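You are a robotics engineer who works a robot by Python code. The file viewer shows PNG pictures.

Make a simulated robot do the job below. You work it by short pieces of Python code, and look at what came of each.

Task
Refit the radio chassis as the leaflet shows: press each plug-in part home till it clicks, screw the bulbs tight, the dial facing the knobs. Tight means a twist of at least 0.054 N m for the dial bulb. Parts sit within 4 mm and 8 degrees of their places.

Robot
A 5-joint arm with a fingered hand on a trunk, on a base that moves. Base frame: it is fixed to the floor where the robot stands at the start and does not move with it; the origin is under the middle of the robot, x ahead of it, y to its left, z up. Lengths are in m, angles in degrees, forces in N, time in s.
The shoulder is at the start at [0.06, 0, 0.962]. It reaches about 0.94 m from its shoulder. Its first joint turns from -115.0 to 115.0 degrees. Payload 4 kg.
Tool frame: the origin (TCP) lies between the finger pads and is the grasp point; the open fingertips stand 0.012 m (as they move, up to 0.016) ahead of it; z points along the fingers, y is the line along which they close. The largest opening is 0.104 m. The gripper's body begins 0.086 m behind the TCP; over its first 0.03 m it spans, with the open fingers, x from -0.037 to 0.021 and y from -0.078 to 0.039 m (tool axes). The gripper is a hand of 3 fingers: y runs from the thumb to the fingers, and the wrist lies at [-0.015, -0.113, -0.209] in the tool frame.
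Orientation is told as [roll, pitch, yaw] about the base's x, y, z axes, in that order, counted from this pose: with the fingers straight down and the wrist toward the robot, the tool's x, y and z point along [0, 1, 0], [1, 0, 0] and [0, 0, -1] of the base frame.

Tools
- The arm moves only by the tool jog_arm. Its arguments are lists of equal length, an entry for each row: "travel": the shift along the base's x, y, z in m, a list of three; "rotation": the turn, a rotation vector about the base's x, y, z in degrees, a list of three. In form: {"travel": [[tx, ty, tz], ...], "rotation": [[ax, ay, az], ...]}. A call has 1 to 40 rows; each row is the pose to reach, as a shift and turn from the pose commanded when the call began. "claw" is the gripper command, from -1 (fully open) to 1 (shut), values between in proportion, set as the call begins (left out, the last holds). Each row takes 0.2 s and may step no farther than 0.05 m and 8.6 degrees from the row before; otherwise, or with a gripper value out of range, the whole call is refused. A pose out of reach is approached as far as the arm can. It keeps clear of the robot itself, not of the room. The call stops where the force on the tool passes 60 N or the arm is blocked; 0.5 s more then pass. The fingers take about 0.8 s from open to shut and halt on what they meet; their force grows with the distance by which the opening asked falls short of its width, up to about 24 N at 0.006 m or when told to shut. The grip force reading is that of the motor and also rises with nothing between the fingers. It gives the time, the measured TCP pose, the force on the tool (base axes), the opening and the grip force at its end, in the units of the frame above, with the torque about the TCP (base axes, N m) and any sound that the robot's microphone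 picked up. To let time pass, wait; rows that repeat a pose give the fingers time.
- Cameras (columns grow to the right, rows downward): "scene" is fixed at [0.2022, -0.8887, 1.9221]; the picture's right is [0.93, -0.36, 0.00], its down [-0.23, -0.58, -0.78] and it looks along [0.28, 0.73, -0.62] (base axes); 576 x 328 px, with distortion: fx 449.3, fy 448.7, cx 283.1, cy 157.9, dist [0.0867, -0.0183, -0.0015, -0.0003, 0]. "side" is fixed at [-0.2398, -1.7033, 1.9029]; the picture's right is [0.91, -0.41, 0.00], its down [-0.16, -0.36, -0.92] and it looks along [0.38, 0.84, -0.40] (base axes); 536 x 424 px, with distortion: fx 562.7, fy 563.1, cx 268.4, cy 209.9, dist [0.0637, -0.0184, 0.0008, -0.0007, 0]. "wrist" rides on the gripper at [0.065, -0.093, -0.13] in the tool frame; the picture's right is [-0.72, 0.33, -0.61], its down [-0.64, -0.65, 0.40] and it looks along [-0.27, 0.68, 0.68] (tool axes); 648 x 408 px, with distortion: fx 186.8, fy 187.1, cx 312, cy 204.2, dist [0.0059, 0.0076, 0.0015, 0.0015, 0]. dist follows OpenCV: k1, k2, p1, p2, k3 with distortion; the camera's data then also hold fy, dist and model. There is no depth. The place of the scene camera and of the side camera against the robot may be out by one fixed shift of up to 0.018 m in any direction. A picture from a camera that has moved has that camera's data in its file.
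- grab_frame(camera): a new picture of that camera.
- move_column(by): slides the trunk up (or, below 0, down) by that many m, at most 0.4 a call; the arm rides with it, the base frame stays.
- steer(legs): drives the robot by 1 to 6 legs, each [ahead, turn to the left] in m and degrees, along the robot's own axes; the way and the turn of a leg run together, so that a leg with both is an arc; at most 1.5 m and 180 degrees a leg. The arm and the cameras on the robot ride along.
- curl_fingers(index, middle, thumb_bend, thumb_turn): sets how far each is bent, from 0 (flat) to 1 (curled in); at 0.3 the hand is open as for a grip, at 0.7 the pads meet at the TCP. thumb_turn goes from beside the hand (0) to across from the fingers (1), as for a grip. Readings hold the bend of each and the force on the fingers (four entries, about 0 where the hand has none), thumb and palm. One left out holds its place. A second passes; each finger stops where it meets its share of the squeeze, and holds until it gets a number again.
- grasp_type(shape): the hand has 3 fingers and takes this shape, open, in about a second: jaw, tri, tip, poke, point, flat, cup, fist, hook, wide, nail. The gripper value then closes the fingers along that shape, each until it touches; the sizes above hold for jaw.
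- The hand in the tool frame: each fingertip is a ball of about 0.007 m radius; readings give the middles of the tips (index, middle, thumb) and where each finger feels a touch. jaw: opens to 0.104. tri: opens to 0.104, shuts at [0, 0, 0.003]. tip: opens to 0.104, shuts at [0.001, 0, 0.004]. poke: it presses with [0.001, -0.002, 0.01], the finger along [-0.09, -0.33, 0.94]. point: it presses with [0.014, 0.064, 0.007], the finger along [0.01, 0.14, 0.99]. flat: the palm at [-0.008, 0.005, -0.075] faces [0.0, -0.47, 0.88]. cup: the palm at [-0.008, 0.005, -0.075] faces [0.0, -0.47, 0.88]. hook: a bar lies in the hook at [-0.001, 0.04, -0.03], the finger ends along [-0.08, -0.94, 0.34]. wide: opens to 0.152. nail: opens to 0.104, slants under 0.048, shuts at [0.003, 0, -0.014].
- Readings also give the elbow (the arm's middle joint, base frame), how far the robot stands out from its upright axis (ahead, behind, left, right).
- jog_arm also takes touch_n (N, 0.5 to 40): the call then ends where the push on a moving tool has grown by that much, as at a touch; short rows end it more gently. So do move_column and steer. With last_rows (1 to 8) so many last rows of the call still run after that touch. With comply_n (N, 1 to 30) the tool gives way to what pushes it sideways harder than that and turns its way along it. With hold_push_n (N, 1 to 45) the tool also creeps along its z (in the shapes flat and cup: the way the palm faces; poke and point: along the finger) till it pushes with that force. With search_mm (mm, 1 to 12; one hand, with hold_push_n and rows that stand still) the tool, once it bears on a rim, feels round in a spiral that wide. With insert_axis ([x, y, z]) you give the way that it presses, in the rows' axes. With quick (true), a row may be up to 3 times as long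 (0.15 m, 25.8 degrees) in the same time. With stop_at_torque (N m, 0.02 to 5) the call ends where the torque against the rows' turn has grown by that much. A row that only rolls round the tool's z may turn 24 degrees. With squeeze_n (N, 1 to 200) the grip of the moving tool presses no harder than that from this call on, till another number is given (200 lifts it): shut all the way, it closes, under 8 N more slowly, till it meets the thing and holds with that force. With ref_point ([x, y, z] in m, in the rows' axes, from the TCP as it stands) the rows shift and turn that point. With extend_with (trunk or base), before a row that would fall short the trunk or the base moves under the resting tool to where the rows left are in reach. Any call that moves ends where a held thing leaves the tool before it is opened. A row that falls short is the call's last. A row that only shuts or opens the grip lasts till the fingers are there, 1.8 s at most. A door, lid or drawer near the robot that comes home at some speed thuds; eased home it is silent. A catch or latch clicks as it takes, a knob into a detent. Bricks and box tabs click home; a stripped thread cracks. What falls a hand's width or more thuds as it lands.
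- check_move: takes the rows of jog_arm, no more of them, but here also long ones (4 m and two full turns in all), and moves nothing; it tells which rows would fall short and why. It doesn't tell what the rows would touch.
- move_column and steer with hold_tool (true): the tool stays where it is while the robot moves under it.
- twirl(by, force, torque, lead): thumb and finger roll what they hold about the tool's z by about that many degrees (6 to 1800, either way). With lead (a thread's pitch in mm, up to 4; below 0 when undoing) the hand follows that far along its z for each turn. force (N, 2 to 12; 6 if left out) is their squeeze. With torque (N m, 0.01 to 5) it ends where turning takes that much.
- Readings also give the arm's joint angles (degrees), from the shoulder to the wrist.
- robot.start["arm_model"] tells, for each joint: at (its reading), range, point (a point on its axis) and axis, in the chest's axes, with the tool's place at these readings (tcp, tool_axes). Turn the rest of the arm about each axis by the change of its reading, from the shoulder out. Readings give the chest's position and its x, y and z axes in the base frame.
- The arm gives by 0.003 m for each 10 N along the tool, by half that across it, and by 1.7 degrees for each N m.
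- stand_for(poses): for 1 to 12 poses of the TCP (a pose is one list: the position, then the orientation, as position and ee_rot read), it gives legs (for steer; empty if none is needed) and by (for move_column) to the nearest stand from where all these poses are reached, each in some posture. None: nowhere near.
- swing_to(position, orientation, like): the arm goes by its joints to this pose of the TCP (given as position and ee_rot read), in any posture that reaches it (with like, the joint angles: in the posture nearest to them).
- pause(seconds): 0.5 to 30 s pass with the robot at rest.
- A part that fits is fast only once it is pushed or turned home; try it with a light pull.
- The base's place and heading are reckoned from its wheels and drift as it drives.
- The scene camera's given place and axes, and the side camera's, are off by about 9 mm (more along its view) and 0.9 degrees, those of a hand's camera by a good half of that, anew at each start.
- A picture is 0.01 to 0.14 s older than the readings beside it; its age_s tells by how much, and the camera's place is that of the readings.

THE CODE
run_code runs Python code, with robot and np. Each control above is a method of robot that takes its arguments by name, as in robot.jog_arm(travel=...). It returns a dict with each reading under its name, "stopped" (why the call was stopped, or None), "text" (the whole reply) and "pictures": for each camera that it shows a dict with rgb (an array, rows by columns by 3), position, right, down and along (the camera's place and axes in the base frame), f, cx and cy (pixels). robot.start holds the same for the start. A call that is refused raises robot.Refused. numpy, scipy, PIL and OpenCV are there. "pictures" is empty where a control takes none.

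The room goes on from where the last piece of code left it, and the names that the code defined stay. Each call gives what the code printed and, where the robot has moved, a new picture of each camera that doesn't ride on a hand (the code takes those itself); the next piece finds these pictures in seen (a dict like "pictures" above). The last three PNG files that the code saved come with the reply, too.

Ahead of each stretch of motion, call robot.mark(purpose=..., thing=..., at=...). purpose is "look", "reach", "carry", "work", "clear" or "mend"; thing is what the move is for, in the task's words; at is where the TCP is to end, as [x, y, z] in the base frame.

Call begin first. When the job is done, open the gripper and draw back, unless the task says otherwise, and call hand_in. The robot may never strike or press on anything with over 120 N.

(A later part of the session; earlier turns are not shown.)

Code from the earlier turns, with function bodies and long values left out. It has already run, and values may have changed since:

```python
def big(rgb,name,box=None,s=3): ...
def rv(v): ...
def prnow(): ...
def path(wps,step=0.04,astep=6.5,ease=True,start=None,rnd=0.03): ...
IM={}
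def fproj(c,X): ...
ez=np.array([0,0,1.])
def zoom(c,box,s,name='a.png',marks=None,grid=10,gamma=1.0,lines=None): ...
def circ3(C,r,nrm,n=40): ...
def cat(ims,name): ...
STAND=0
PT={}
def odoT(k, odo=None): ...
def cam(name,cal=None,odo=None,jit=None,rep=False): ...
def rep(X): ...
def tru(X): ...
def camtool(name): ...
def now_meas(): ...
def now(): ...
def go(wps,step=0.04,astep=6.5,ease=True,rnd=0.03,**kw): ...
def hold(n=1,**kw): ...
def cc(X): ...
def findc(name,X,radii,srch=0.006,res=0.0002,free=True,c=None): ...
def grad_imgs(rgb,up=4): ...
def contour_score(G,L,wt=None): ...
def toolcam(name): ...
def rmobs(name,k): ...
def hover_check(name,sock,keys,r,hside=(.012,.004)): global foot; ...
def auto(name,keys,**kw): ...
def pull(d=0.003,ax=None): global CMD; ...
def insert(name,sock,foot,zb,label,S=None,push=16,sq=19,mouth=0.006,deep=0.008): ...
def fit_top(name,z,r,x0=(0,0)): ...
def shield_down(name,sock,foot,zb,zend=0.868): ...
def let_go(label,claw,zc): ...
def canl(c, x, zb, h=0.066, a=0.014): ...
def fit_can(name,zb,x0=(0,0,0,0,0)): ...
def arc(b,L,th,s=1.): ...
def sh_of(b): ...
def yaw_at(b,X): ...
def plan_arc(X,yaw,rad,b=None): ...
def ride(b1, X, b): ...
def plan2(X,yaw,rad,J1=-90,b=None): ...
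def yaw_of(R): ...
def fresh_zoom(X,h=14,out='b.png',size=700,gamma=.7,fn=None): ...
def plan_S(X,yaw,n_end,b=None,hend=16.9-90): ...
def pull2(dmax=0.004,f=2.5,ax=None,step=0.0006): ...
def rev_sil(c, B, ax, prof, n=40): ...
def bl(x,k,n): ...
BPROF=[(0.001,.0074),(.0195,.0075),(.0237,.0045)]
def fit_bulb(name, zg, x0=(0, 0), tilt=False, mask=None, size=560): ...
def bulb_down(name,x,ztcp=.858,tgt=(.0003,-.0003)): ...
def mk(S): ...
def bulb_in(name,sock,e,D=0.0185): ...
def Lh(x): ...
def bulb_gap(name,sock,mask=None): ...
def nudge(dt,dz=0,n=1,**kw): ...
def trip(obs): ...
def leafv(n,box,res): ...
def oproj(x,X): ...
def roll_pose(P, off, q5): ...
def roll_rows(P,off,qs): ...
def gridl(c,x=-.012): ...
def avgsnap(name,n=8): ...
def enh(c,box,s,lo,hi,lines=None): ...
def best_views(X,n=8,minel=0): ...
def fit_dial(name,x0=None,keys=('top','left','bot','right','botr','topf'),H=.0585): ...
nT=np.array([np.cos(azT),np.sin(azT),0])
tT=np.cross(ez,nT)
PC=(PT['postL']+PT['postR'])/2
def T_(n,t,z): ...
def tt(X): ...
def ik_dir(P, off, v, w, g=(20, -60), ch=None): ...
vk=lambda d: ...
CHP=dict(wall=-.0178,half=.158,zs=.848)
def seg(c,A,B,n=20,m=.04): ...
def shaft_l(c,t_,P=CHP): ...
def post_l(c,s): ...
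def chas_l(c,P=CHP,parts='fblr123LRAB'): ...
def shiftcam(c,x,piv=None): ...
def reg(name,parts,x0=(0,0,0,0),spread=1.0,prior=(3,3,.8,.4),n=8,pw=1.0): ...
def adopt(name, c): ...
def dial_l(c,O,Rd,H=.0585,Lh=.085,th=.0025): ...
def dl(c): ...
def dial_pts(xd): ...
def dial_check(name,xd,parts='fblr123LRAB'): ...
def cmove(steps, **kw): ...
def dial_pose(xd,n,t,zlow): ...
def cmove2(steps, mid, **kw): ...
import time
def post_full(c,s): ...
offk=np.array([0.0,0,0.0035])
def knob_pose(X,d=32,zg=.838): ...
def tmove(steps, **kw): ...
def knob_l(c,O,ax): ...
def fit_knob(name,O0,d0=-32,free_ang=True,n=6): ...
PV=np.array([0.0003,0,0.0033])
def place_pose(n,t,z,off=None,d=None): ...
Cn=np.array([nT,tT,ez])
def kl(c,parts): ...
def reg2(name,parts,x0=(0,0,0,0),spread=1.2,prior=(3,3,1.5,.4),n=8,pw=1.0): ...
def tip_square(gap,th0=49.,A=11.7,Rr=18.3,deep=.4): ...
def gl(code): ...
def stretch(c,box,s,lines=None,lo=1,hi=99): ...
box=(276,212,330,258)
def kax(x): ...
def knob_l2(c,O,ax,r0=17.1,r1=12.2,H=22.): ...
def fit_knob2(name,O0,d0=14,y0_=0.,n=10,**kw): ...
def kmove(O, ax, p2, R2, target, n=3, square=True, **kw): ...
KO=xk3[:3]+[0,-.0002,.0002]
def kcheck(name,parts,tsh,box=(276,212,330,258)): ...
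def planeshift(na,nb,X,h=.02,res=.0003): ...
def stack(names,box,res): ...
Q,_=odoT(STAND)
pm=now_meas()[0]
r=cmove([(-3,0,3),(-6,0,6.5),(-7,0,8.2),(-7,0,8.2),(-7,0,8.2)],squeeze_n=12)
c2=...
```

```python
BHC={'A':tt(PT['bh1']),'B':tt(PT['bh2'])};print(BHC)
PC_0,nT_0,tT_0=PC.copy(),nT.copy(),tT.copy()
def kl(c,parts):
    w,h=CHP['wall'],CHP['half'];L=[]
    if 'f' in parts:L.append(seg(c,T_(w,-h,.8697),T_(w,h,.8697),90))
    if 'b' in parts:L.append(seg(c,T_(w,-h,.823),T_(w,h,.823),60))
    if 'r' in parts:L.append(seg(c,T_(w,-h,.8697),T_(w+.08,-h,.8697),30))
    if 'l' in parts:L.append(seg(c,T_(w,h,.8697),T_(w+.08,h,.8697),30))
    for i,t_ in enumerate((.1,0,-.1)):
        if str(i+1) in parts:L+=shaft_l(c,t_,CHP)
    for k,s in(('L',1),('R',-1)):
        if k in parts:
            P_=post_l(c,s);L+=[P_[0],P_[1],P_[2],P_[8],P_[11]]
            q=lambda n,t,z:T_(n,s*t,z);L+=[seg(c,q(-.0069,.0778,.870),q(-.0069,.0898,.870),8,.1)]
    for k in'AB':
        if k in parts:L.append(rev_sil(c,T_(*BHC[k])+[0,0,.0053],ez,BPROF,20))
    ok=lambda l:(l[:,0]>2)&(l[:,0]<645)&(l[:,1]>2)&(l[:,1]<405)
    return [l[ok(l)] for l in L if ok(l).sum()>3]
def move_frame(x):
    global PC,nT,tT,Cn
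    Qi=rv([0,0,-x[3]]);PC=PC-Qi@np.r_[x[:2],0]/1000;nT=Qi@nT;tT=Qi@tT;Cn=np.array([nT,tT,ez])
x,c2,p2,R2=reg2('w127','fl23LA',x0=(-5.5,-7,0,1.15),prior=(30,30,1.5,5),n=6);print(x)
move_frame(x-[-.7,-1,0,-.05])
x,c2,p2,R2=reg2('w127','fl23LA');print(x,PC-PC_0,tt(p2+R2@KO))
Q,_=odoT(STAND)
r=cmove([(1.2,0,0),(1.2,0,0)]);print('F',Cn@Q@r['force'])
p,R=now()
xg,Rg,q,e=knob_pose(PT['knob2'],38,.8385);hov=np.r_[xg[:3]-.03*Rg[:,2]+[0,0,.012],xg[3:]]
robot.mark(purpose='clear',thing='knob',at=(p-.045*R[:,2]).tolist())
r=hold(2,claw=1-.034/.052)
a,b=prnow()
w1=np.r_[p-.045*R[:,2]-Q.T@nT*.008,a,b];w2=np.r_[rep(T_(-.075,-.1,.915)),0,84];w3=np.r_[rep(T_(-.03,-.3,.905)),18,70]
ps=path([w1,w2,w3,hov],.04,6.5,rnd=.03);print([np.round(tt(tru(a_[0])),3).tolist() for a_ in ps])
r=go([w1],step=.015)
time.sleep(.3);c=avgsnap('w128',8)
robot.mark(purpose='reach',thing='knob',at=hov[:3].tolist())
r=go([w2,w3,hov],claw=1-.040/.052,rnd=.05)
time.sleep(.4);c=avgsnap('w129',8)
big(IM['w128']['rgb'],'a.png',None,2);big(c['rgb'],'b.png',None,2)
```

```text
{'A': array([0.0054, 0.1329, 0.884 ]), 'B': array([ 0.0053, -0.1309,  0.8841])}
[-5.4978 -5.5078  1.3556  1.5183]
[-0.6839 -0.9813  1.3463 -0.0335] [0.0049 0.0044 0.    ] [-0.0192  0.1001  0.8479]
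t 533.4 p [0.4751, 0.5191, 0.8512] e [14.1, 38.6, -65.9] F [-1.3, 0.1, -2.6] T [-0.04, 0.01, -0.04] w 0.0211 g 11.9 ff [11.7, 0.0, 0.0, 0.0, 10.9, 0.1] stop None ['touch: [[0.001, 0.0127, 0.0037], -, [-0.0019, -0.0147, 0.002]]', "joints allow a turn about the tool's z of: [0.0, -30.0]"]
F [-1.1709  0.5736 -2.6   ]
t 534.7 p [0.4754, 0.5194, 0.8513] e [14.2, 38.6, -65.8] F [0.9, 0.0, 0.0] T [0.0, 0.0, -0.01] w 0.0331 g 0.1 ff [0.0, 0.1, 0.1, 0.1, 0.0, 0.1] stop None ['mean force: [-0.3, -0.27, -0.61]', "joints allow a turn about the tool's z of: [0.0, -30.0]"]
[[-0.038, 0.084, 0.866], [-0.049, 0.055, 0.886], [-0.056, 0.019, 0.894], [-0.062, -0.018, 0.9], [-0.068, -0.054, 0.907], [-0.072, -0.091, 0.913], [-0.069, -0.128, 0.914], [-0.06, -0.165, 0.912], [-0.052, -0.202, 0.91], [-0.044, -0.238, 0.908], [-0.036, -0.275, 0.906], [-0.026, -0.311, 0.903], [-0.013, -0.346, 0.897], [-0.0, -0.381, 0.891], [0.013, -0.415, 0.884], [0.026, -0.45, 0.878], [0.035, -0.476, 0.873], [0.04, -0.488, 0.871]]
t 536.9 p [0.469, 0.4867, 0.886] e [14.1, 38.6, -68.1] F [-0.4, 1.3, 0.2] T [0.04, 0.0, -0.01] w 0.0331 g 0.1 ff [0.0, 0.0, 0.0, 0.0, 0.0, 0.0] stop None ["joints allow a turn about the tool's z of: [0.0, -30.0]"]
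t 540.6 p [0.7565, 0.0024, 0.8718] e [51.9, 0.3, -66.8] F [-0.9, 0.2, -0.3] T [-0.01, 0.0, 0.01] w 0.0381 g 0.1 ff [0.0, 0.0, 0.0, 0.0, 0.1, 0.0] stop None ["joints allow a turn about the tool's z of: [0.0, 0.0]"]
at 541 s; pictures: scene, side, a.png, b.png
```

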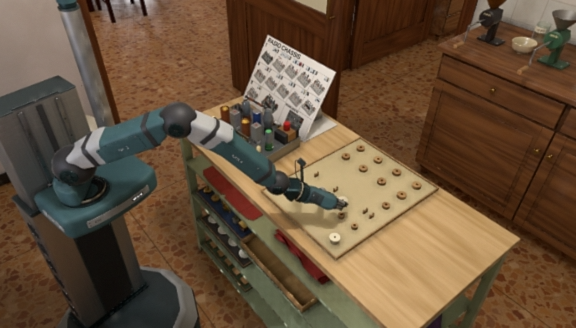

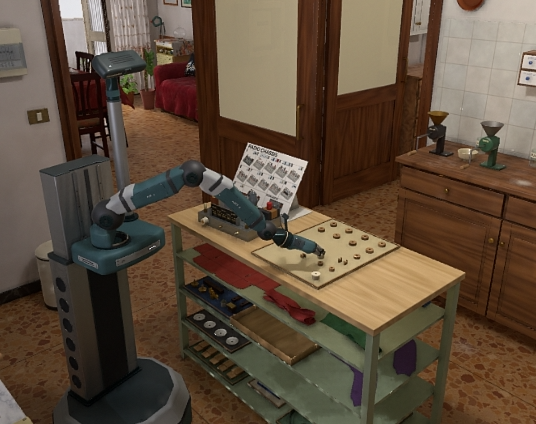

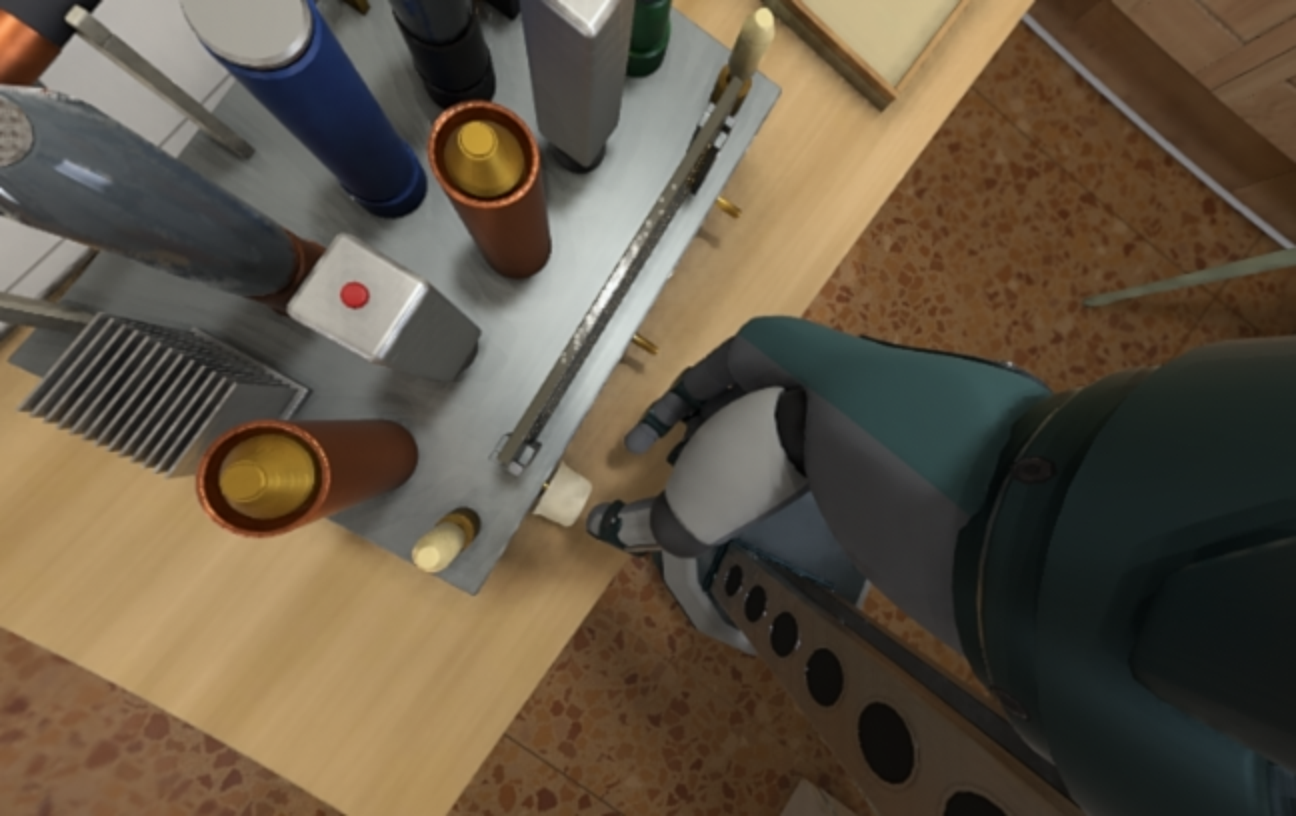

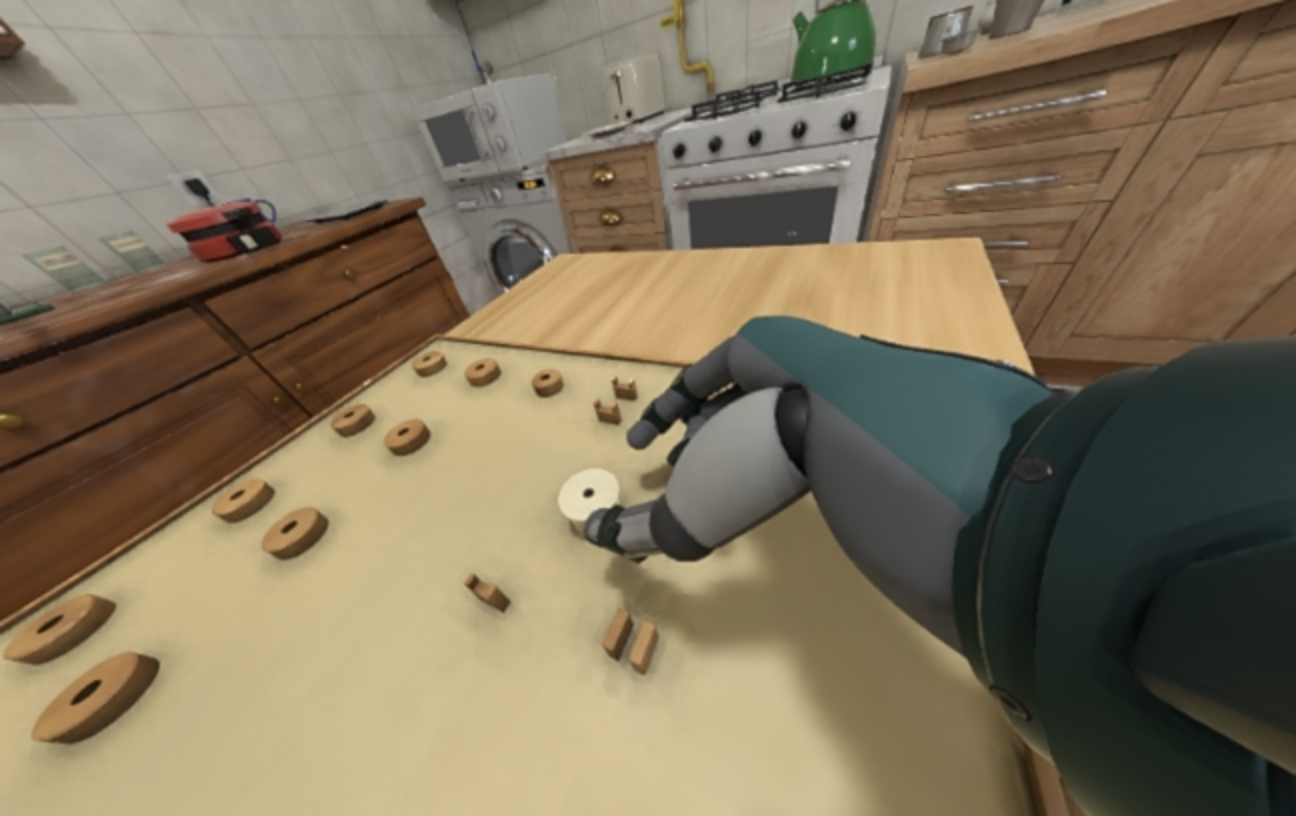

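```python
x,c2,p2,R2=reg2('w128','flr23LA');print(x)
def knob_seat(c,tsh,g): 
    O=T_(CHP['wall']-g,tsh,.848);return [fproj(c,circ3(O,.0171,nT,60)),fproj(c,circ3(O-nT*.0225,.012,nT,60))]
bx=(255,222,305,272)
cat([stretch(c2,bx,14),stretch(c2,bx,14,knob_seat(c2,.1,.002))],'a.png')
Y,uv,rr,I=findc('w129',PT['knob2'],(.003,.0171),srch=.005);print(Y-PT['knob2'],rr)
c=cam('w129');zoom(c,(265,205,345,285),9,'b.png',lines=[fproj(c,circ3(Y,.0171,ez)),fproj(c,circ3(Y,.003,ez))]+[fproj(c,circ3(PT['hb1'],.011,ez))])
p,R=camtool('w129');O=R.T@(Y-p);print(O);xk,ak,I=fit_knob('w129',O,-38);print(xk,p+R@xk[:3]-PT['knob2'])
```

```text
[-0.6612 -2.0676 -0.6442 -0.3216]
[ 0.0004 -0.0005  0.    ] [0.0025 0.0172]
[-0.0008 -0.0001  0.0342]
[ -0.0014   0.0008   0.0358 -39.031   -0.9642] [ 0.0015 -0.001  -0.0015]
at 541 s; pictures: a.png, b.png
```

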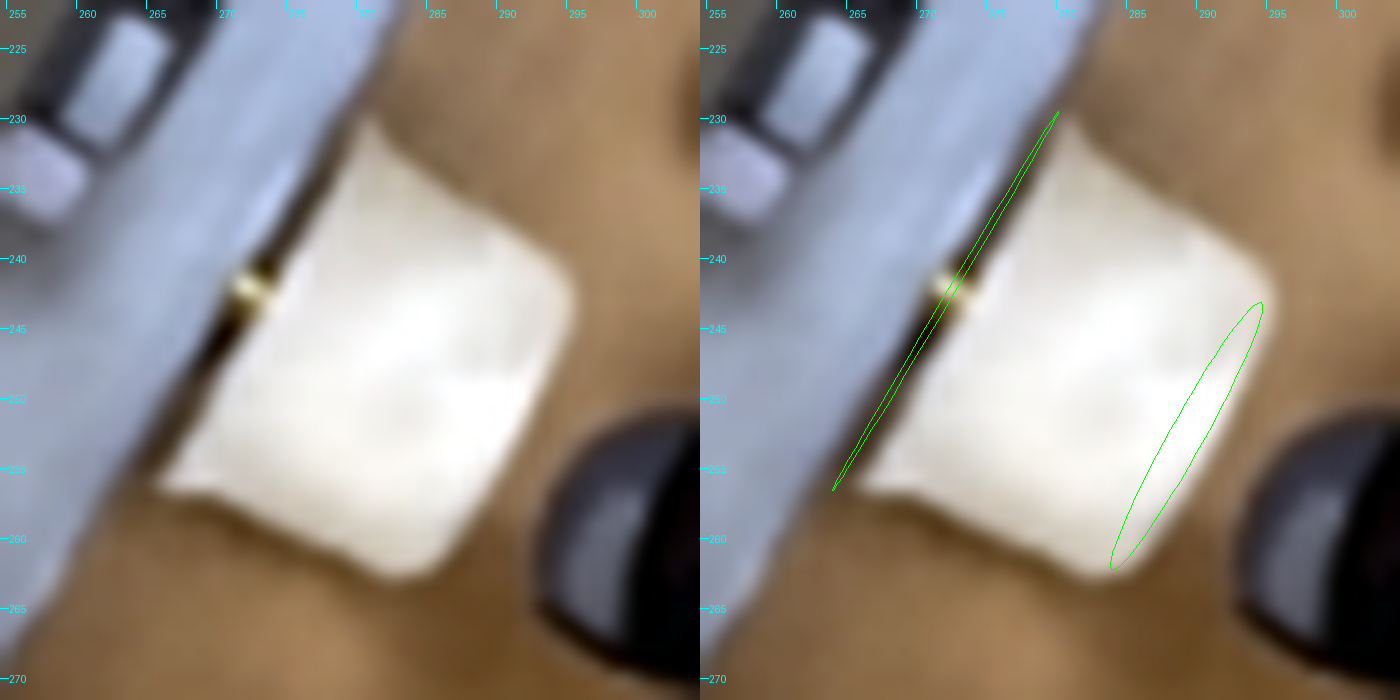

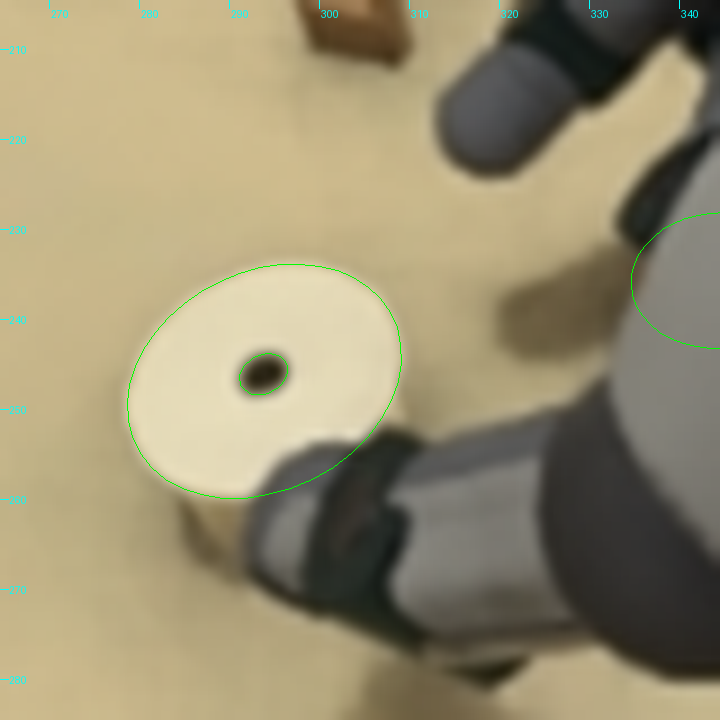

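```python
K2=PT['knob2']+[.0012,-.0006,0]
xg,Rg,q,e=knob_pose(K2,38,.8385)
robot.mark(purpose='reach',thing='knob',at=xg[:3].tolist())
pre=np.r_[xg[:3]-.016*Rg[:,2]+[0,0,.001],xg[3:]]
r=go([pre,xg],step=.008,rnd=.008,touch_n=2.5)
def knob_in_tool(name,K,d):
    time.sleep(.4);avgsnap(name,6);Y,uv,rr,I=findc(name,K,(.003,.0171),srch=.005);p,R=camtool(name);O=R.T@(Y-p);xk,ak,I=fit_knob(name,O,-d);I.save('a.png')
    f=vk(90-d);u=vk(-d)
    for o in(O,xk[:3]):print('top',o,'forward,lateral,up of tips (mm)',np.round(np.array([(o-offk)@f,o[1],(o-offk)@u])*1000,1))
    print(xk[3:],rr);return O,xk
O,xk=knob_in_tool('w130',K2,38);print(r['fingertips'])
```

```text
t 542.6 p [0.7799, 0.0094, 0.84] e [52.2, 0.1, -65.6] F [-0.6, 0.4, -0.5] T [0.01, -0.02, 0.02] w 0.0381 g 0.1 ff [0.0, 0.1, 0.1, 0.1, 0.5, 0.0] stop None ['touch: [-, -, [-0.0061, -0.0294, 0.0117]]', "joints allow a turn about the tool's z of: [0.0, 0.0]"]
top [ 0.0093 -0.0027 -0.0048] forward,lateral,up of tips (mm) [-0.8 -2.7 12.4]
top [ 0.0088 -0.0019 -0.0038] forward,lateral,up of tips (mm) [-0.4 -1.9 11.4]
[-37.43    -0.7797] [0.0025 0.0172]
[[0.0001, 0.0269, 0.004], [-0.0078, -0.0032, -0.0473], [0.0003, -0.0285, 0.0028]]
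at 543 s; pictures: scene, side, a.png
```

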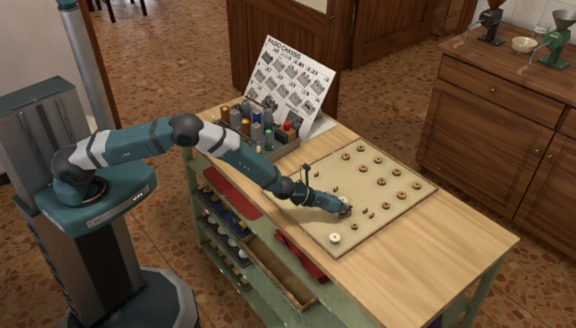

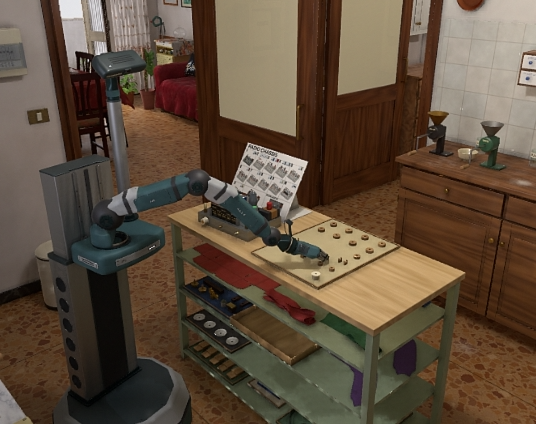

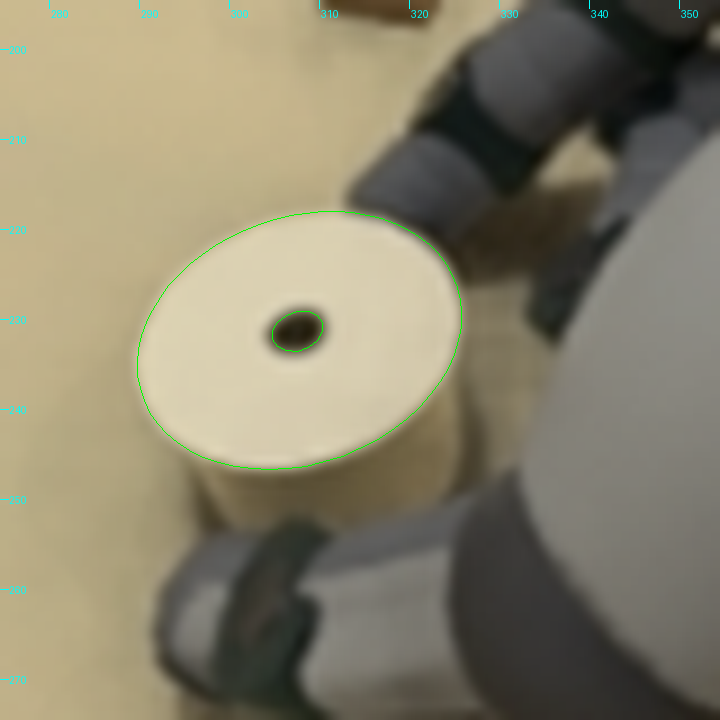

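```python
r=tmove([(-.3,-1.6,.8)])
r=hold(3,claw=1,squeeze_n=5)
O,xk=knob_in_tool('w131',K2,38);print(r['fingertips'],r['width'])
assert .021<r['width']<.027 and r['grip_force']>3
xa=place_pose(-.050,-.1305,.8475)[0]
p,R=now();a,b=prnow()
w1=np.r_[p+[-.006,-.003,.04],a-1,b]
w2=np.r_[rep(T_(-.03,-.33,.893)),13,68]
w2b=np.r_[rep(T_(-.07,-.2,.878)),-6,74]
w3=place_pose(-.064,-.135,.856)[0]
robot.mark(purpose='carry',thing='knob',at=xa[:3].tolist())
r=go([w1,w2,w2b,w3,xa],step=.03,astep=5.5,rnd=.03)
time.sleep(.5)
c=avgsnap('w132',8)
xk2,ak2,I=fit_knob('w132',xk[:3],-38);print(xk2);I.save('b.png');print(r['fingertips'],r.get('touch'))
x,c2,p2,R2=reg2('w132','fr23RB',spread=2);print(x,'pivot',tt(p2+R2@PV),Cn@R2)
zoom(c2,(160,165,330,400),4,'c.png',lines=kl(c2,'fr23RB'),gamma=.8)
```

```text
t 543.2 p [0.7798, 0.0135, 0.8418] e [52.2, 0.1, -65.5] F [0.0, 0.0, -0.6] T [0.01, 0.0, -0.04] w 0.0381 g 0.0 ff [0.0, 0.0, 0.1, 0.1, 0.0, 0.0] stop None ["joints allow a turn about the tool's z of: [0.0, 0.0]"]
t 544.9 p [0.7798, 0.0135, 0.8417] e [52.2, 0.1, -65.5] F [0.0, 0.6, -1.2] T [-0.02, 0.01, 0.0] w 0.0227 g 4.7 ff [5.7, 0.0, 0.0, 0.1, 5.6, 0.0] stop None ['mean force: [-0.19, 0.01, 0.11]', 'touch: [[0.0002, 0.0148, 0.0027], -, [0.0013, -0.0139, 0.0026]]', "joints allow a turn about the tool's z of: [0.0, 0.0]"]
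top [ 0.0083  0.0004 -0.0034] forward,lateral,up of tips (mm) [-0.3  0.4 10.8]
top [ 0.0085  0.     -0.0039] forward,lateral,up of tips (mm) [-0.6  0.  11.3]
[-37.4373  -0.2493] [0.0026 0.0173]
[[0.0004, 0.0176, 0.0041], [-0.0079, -0.0024, -0.0559], [-0.0002, -0.0205, 0.0032]] 0.0227
t 548.8 p [0.5406, 0.299, 0.8489] e [17.8, 33.4, -68.5] F [0.3, -0.6, -0.1] T [-0.02, -0.02, 0.02] w 0.0227 g 5.0 ff [5.4, 0.1, 0.1, 0.1, 5.5, 0.1] stop None ['touch: [[-0.0004, 0.0141, 0.0035], -, [0.0014, -0.0136, 0.0022]]', "joints allow a turn about the tool's z of: [20.0, 0.0]"]
[  0.0088   0.0001  -0.0038 -36.9484  -0.3869]
[[0.0004, 0.0176, 0.0041], [-0.0076, -0.0025, -0.0568], [-0.0002, -0.0205, 0.0032]] [[-0.0004, 0.0141, 0.0035], None, [0.0014, -0.0136, 0.0022]]
[-0.1802  0.4122  0.1474 -0.0386] pivot [-0.0503 -0.1306  0.8471] [[ 0.9511 -0.003   0.3088]
 [-0.1727 -0.8341  0.5239]
 [ 0.256  -0.5517 -0.7938]]
at 549 s; pictures: scene, side, a.png, b.png, c.png
```

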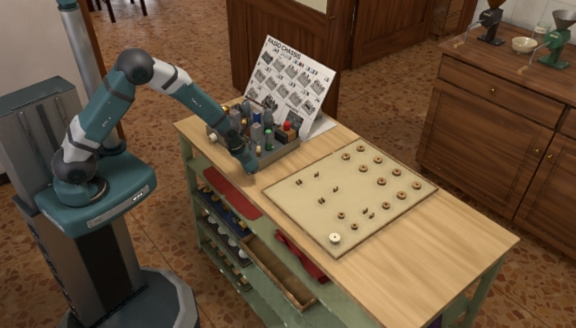

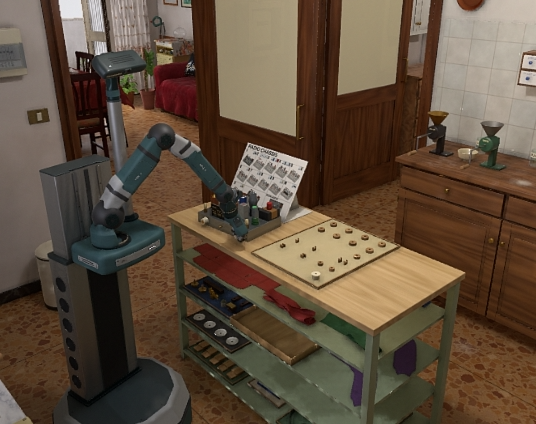

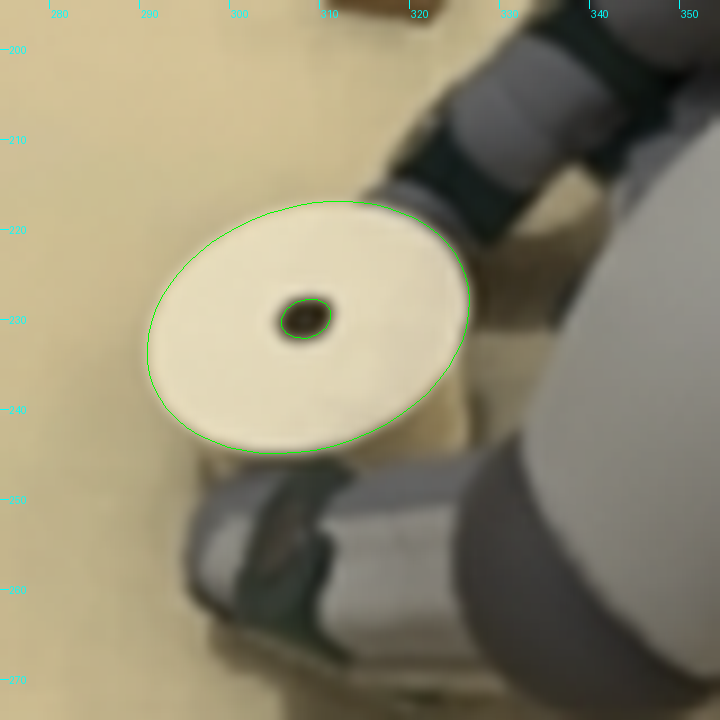

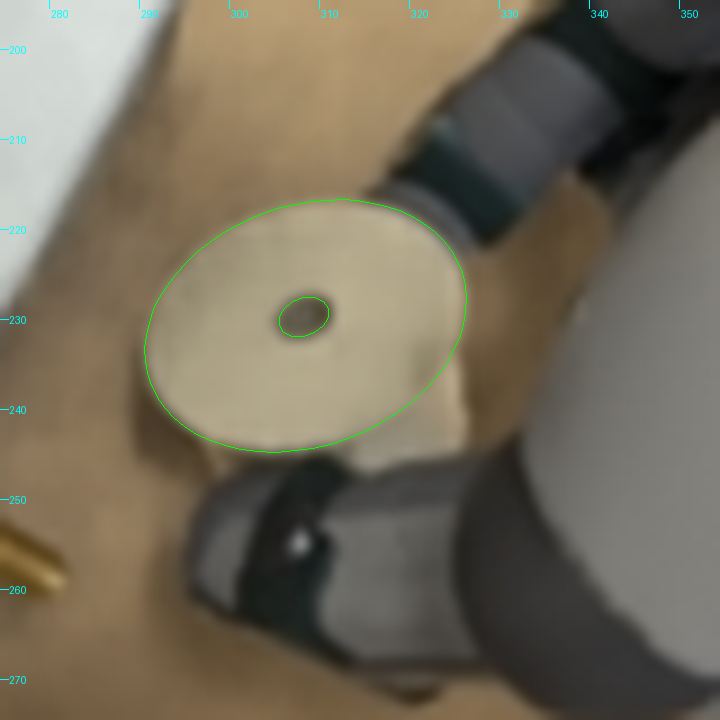

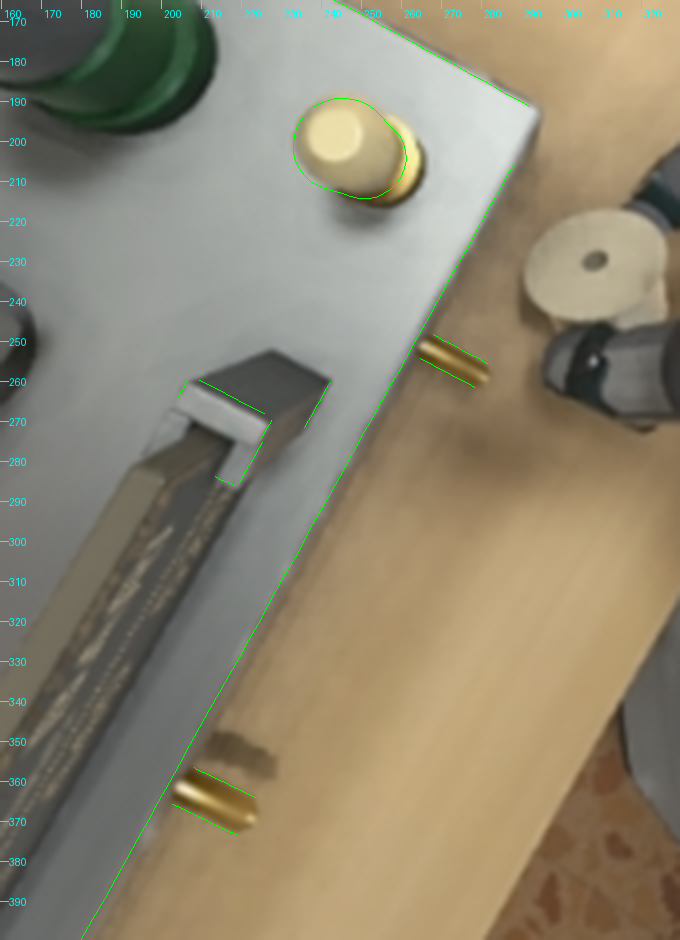

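```python
r=tip_square(12.8,th0=55,A=11.3,Rr=16.8,deep=.6)
time.sleep(.4)
c=avgsnap('w133',8);print(r['fingertips'],r.get('touch'))
x,c2,p2,R2=reg2('w133','fr23RB');print(x,'pivot',tt(p2+R2@PV))
stretch(c2,(276,205,336,265),12,lo=5).save('a.png')
```

```text
t 550.9 p [0.554, 0.3032, 0.8479] e [17.9, 33.5, -67.9] F [-1.2, 0.1, 0.3] T [0.02, -0.01, 0.0] w 0.0212 g 5.0 ff [5.2, 0.0, 0.0, 0.1, 5.8, 0.0] stop stopped in row 7: the force on the tool changed by as much as was asked; the commanded pose now lies on the row's line, as far along as the tool got ['touch: [[0.0001, 0.0146, 0.0035], -, [0.0012, -0.0153, 0.0023]]', "joints allow a turn about the tool's z of: [20.0, 0.0]", "stopped in row 7: the force on the tool changed by as much as was asked; the commanded pose now lies on the row's line, as far along as the tool got"]
moved [14.1352 -1.1707 -1.7435]
t 553.4 p [0.5651, 0.2982, 0.8622] e [17.7, 33.4, -68.5] F [-2.9, -1.3, -0.5] T [0.03, 0.03, -0.01] w 0.0204 g 4.6 ff [4.7, 0.1, 0.0, 0.0, 4.8, 0.1] stop stopped in row 10: the force on the tool changed by as much as was asked; the commanded pose now lies on the row's line, as far along as the tool got ['touch: [[0.0, 0.0144, 0.0039], -, [0.0004, -0.0137, 0.0049]]', "joints allow a turn about the tool's z of: [20.0, 0.0]", "stopped in row 10: the force on the tool changed by as much as was asked; the commanded pose now lies on the row's line, as far along as the tool got"]
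arc [ 9.5432 -9.0284 13.7155] moved [ 8.4643 -8.7502 14.3   ] F [-3.1752 -0.1355 -0.5   ]
[[0.0004, 0.0176, 0.0041], [-0.0076, -0.0025, -0.0568], [-0.0012, -0.0192, 0.0028]] [[0.0, 0.0144, 0.0039], None, [0.0004, -0.0137, 0.0049]]
[-0.8319  1.4884 -0.0546 -0.3494] pivot [-0.0289 -0.1398  0.859 ]
at 553 s; pictures: scene, side, a.png
```

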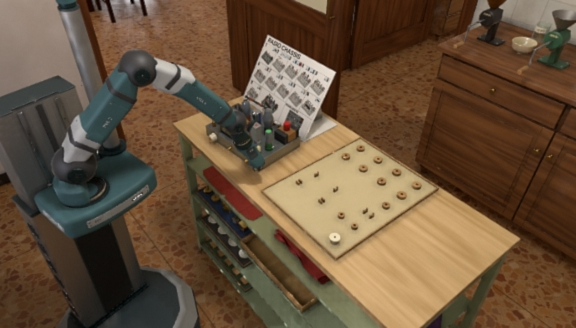

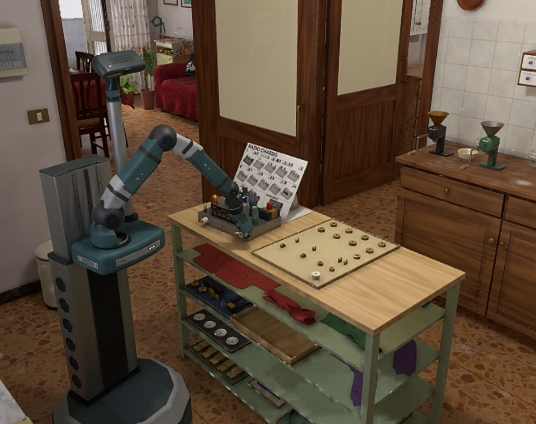

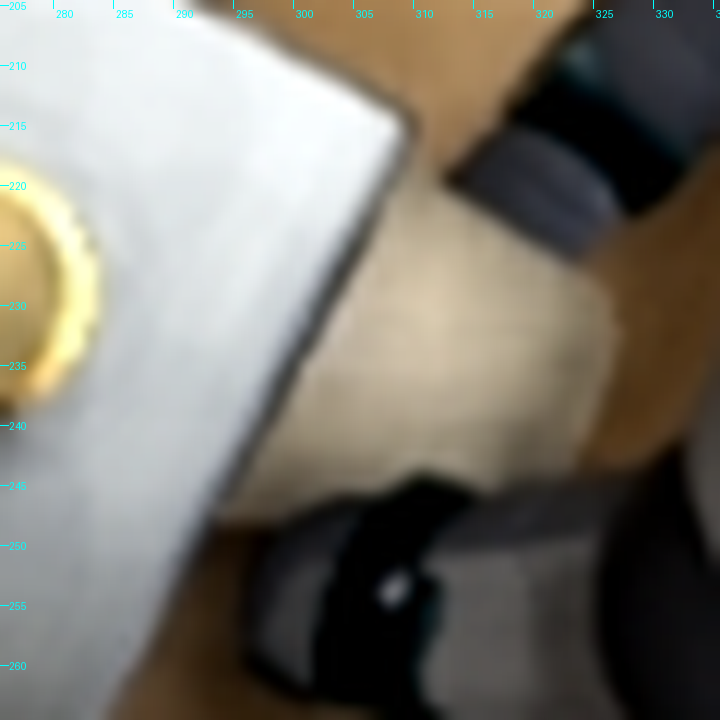

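```python
KO=np.array([.0113,0,.0056]);KA=vk(14)
wa=place_pose(-.046,-.135,.862,KO,17)[0];wc=place_pose(-.047,-.012,.851,KO,14)[0];wd=place_pose(-.0405,0,.8485,KO,14)[0]
robot.mark(purpose='carry',thing='knob',at=wd[:3].tolist())
r=go([wa,wc,wd],step=.024,astep=5.5,rnd=.012)
time.sleep(.5)
c=avgsnap('w134',24);ct=toolcam('w134');print(r['fingertips'],r.get('touch'))
res=fit_knob2('w134',KO,12,r1=11.5)
for s,x_ in res:print(round(s,1),x_)
x,c2,p2,R2=reg2('w134','f23LRAB');print(x,'KO',tt(p2+R2@KO))
ok=[x_ for s,x_ in res if x_[3]<17.5];xk3=ok[0];ak3=kax(xk3)
Ls=[seg(c2,T_(-.02,0,.848),T_(-.06,0,.848),5,0)]
cat([stretch(ct,box,13,Ls,lo=12),stretch(ct,box,13,knob_l2(ct,xk3[:3],ak3),lo=12)],'a.png')
print('hole',tt(p2+R2@xk3[:3]),'axis',Cn@R2@ak3,'pinch level',xk3[:3]-ak3*.0114)
zoom(c2,(190,80,400,400),3,'b.png',lines=kl(c2,'f23LRAB'),gamma=.8)
```

```text
t 555.5 p [0.4938, 0.4196, 0.851] e [14.0, 36.8, -68.2] F [-0.1, 0.1, -0.5] T [0.05, 0.0, 0.04] w 0.022 g 4.7 ff [5.0, 0.1, 0.0, 0.1, 5.0, 0.0] stop None ['touch: [[0.0003, 0.0142, 0.0044], -, [0.0011, -0.0136, 0.0035]]', "joints allow a turn about the tool's z of: [0.0, -10.0]"]
[[0.0004, 0.0176, 0.0041], [-0.0076, -0.0025, -0.0568], [-0.0002, -0.0198, 0.0034]] [[0.0003, 0.0142, 0.0044], None, [0.0011, -0.0136, 0.0035]]
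-74.2 [ 0.01    0.0009  0.0046 19.992   4.3813]
-74.2 [ 0.01    0.0009  0.0046 19.9699  4.3597]
-57.1 [ 0.0123 -0.      0.0037 14.1367 -0.1909]
-57.1 [ 0.0123 -0.      0.0037 14.1392 -0.1907]
-57.1 [ 0.0123 -0.      0.0037 14.1345 -0.1877]
-57.1 [ 0.0123 -0.      0.0037 14.1355 -0.1927]
-57.1 [ 0.0123 -0.      0.0037 14.1397 -0.19  ]
-55.2 [ 0.0115  0.0003  0.0043 14.4457  1.5364]
-55.2 [ 0.0114  0.0004  0.0044 14.4154  1.96  ]
-53.5 [ 0.0106 -0.      0.0035  7.0378 -0.3269]
[-1.2547 -0.378  -1.4364 -0.2579] KO [-0.0395 -0.0005  0.8474]
hole [-0.0389 -0.0018  0.8491] axis [1.     0.0026 0.0021] pinch level [0.0013 0.     0.0009]
at 556 s; pictures: scene, side, a.png, b.png
```

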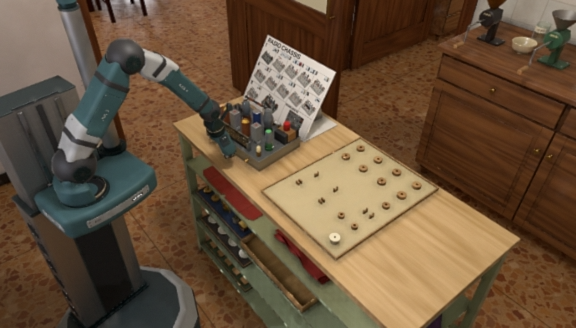

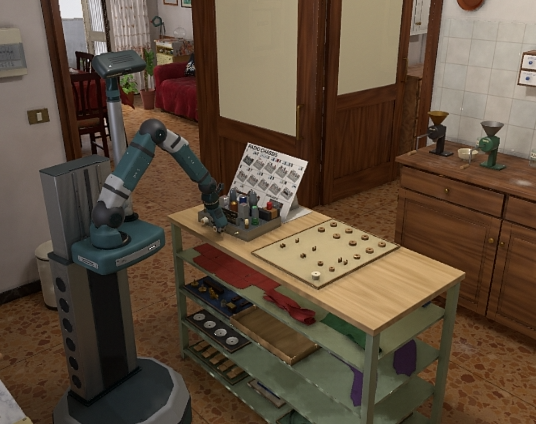

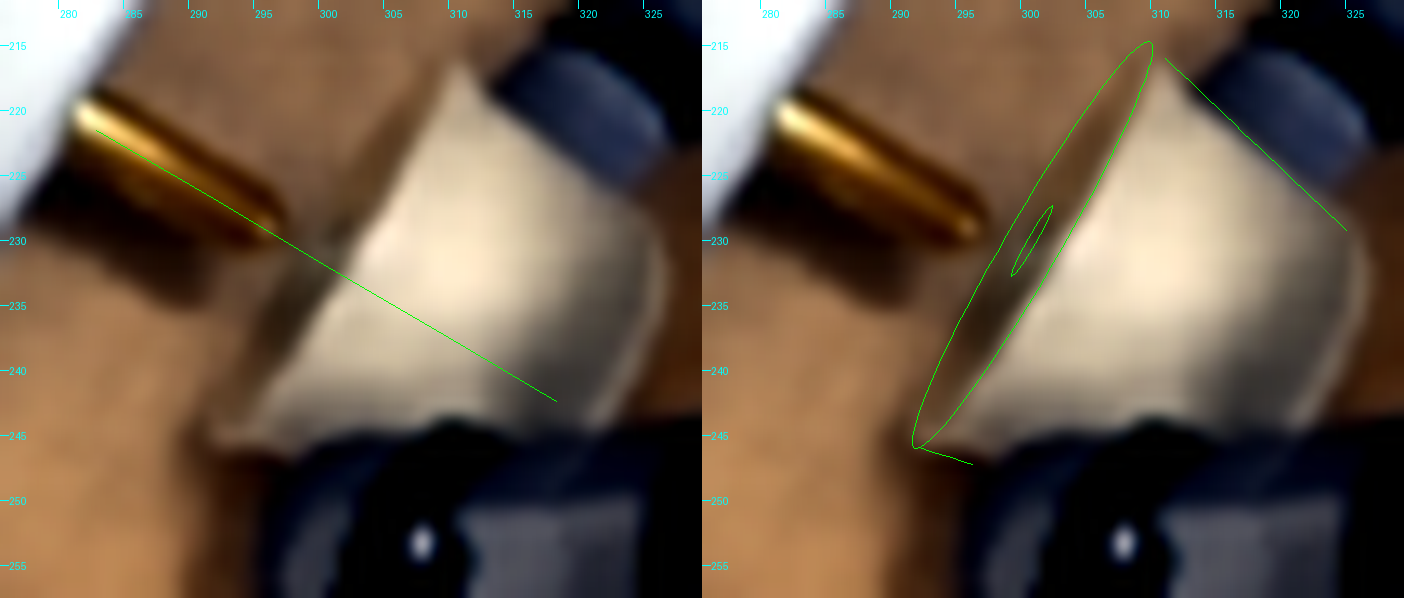

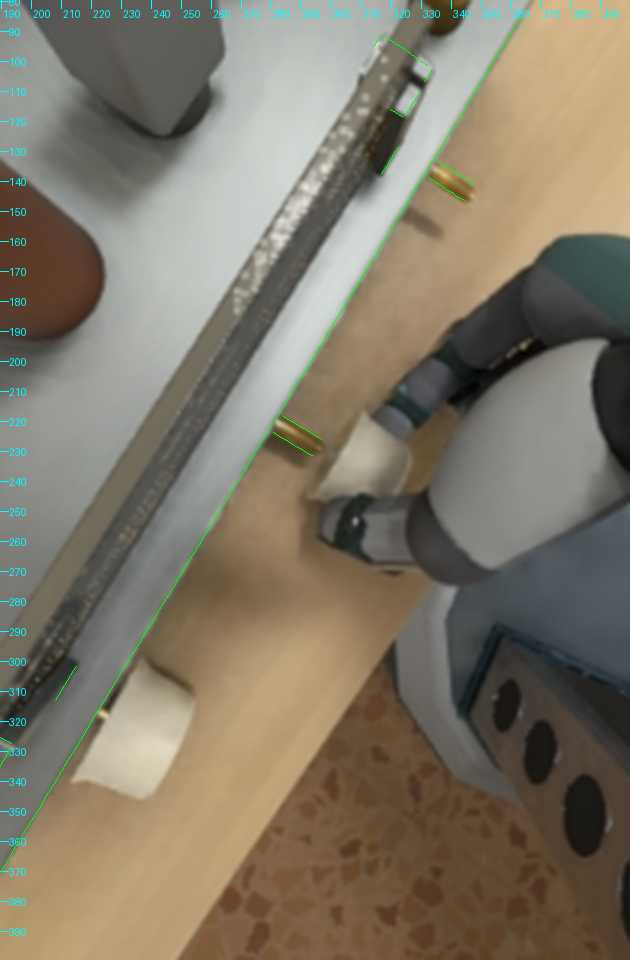

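```python
KO=np.array([.012,-.0001,.0042]);KA=ak3.copy();print(tt(p2+R2@KO))
r=kmove(KO,KA,p2,R2,(-.0377,-.0002,.848),n=2,square=False)
c2,p2,R2=kcheck('w135','f23LRAB',0)
```

```text
[-0.0392 -0.0013  0.8487]
t 556.2 p [0.4938, 0.4207, 0.8511] e [14.1, 36.8, -68.2] F [0.5, 0.3, 0.0] T [0.02, 0.04, 0.0] w 0.022 g 5.2 ff [5.0, 0.0, 0.0, 0.0, 4.9, 0.1] stop None ['touch: [[0.0011, 0.014, 0.0043], -, [0.0011, -0.0144, 0.0026]]', "joints allow a turn about the tool's z of: [0.0, -10.0]"]
reg [-0.4329 -0.4448 -0.6641 -0.2855] hole [-38.29  -0.56   0.88] axis [1.     0.0034 0.0013]
at 556 s; pictures: scene, side, a.png
```

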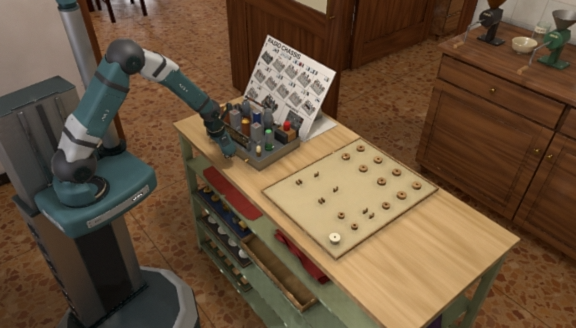

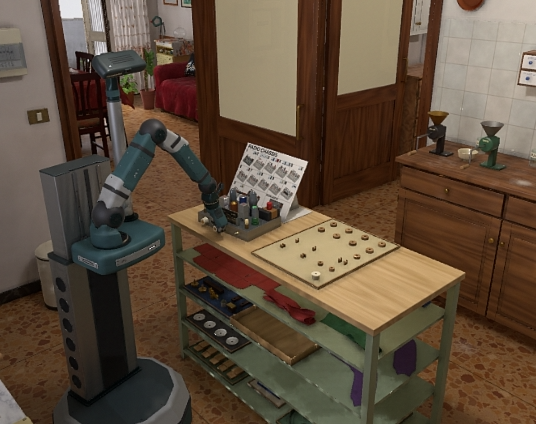

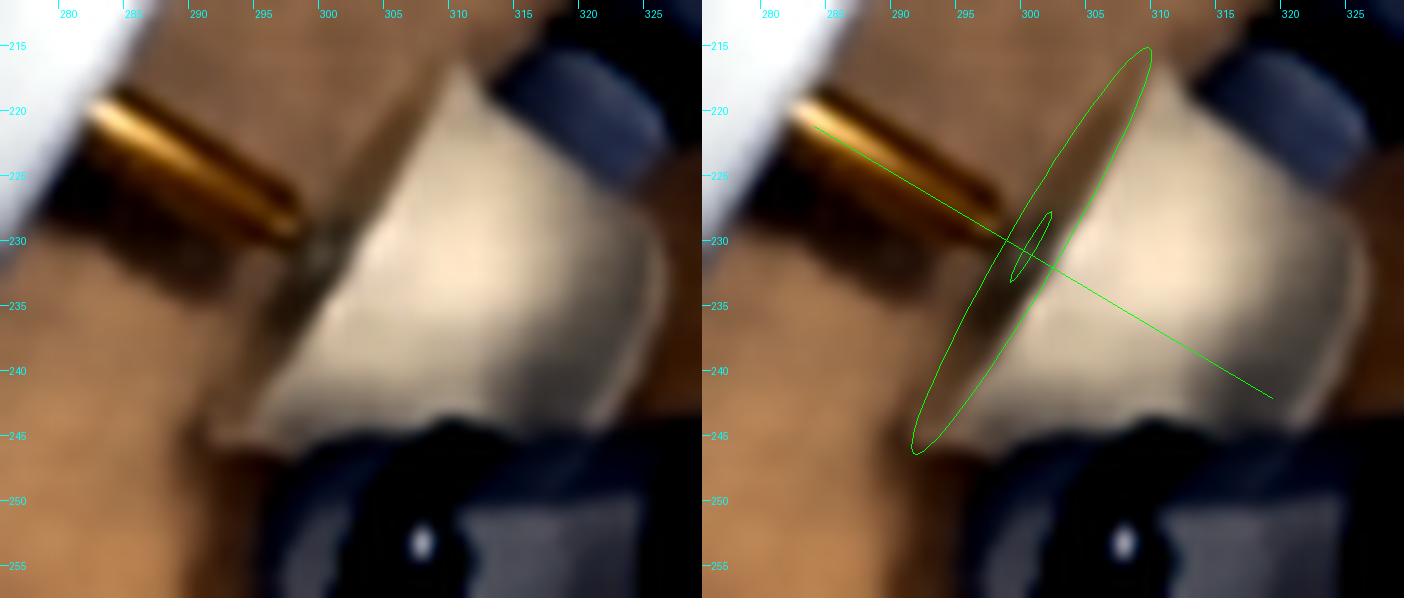

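```python
p,R=now();Q,_=odoT(STAND)
robot.mark(purpose='work',thing='knob',at=(p+Q.T@nT*.018).tolist())
r=cmove([(k,.2,-.6) for k in(1,2,3,4,5.5,7.5,10,12)],touch_n=2.5)
print('F',Cn@Q@r['force'])
c2,p2,R2=kcheck('w136','f3LRAB',0)
```

```text
t 558.3 p [0.4999, 0.425, 0.8494] e [13.8, 37.0, -68.2] F [0.9, 0.3, -0.7] T [-0.05, 0.01, 0.0] w 0.0222 g 4.9 ff [5.3, 0.0, 0.1, 0.0, 4.5, 0.1] stop stopped in row 8: the force on the tool changed by as much as was asked; the commanded pose now lies on the row's line, as far along as the tool got ['touch: [[0.0005, 0.0152, 0.0035], -, [0.0008, -0.0136, 0.0029]]', "joints allow a turn about the tool's z of: [0.0, -10.0]", "stopped in row 8: the force on the tool changed by as much as was asked; the commanded pose now lies on the row's line, as far along as the tool got"]
F [ 0.9471 -0.0541 -0.7   ]
reg [-0.4461 -0.9181  0.501  -0.3042] hole [-32.16   1.46   1.6 ] axis [ 1.      0.0019 -0.0018]
at 558 s; pictures: scene, side, a.png
```

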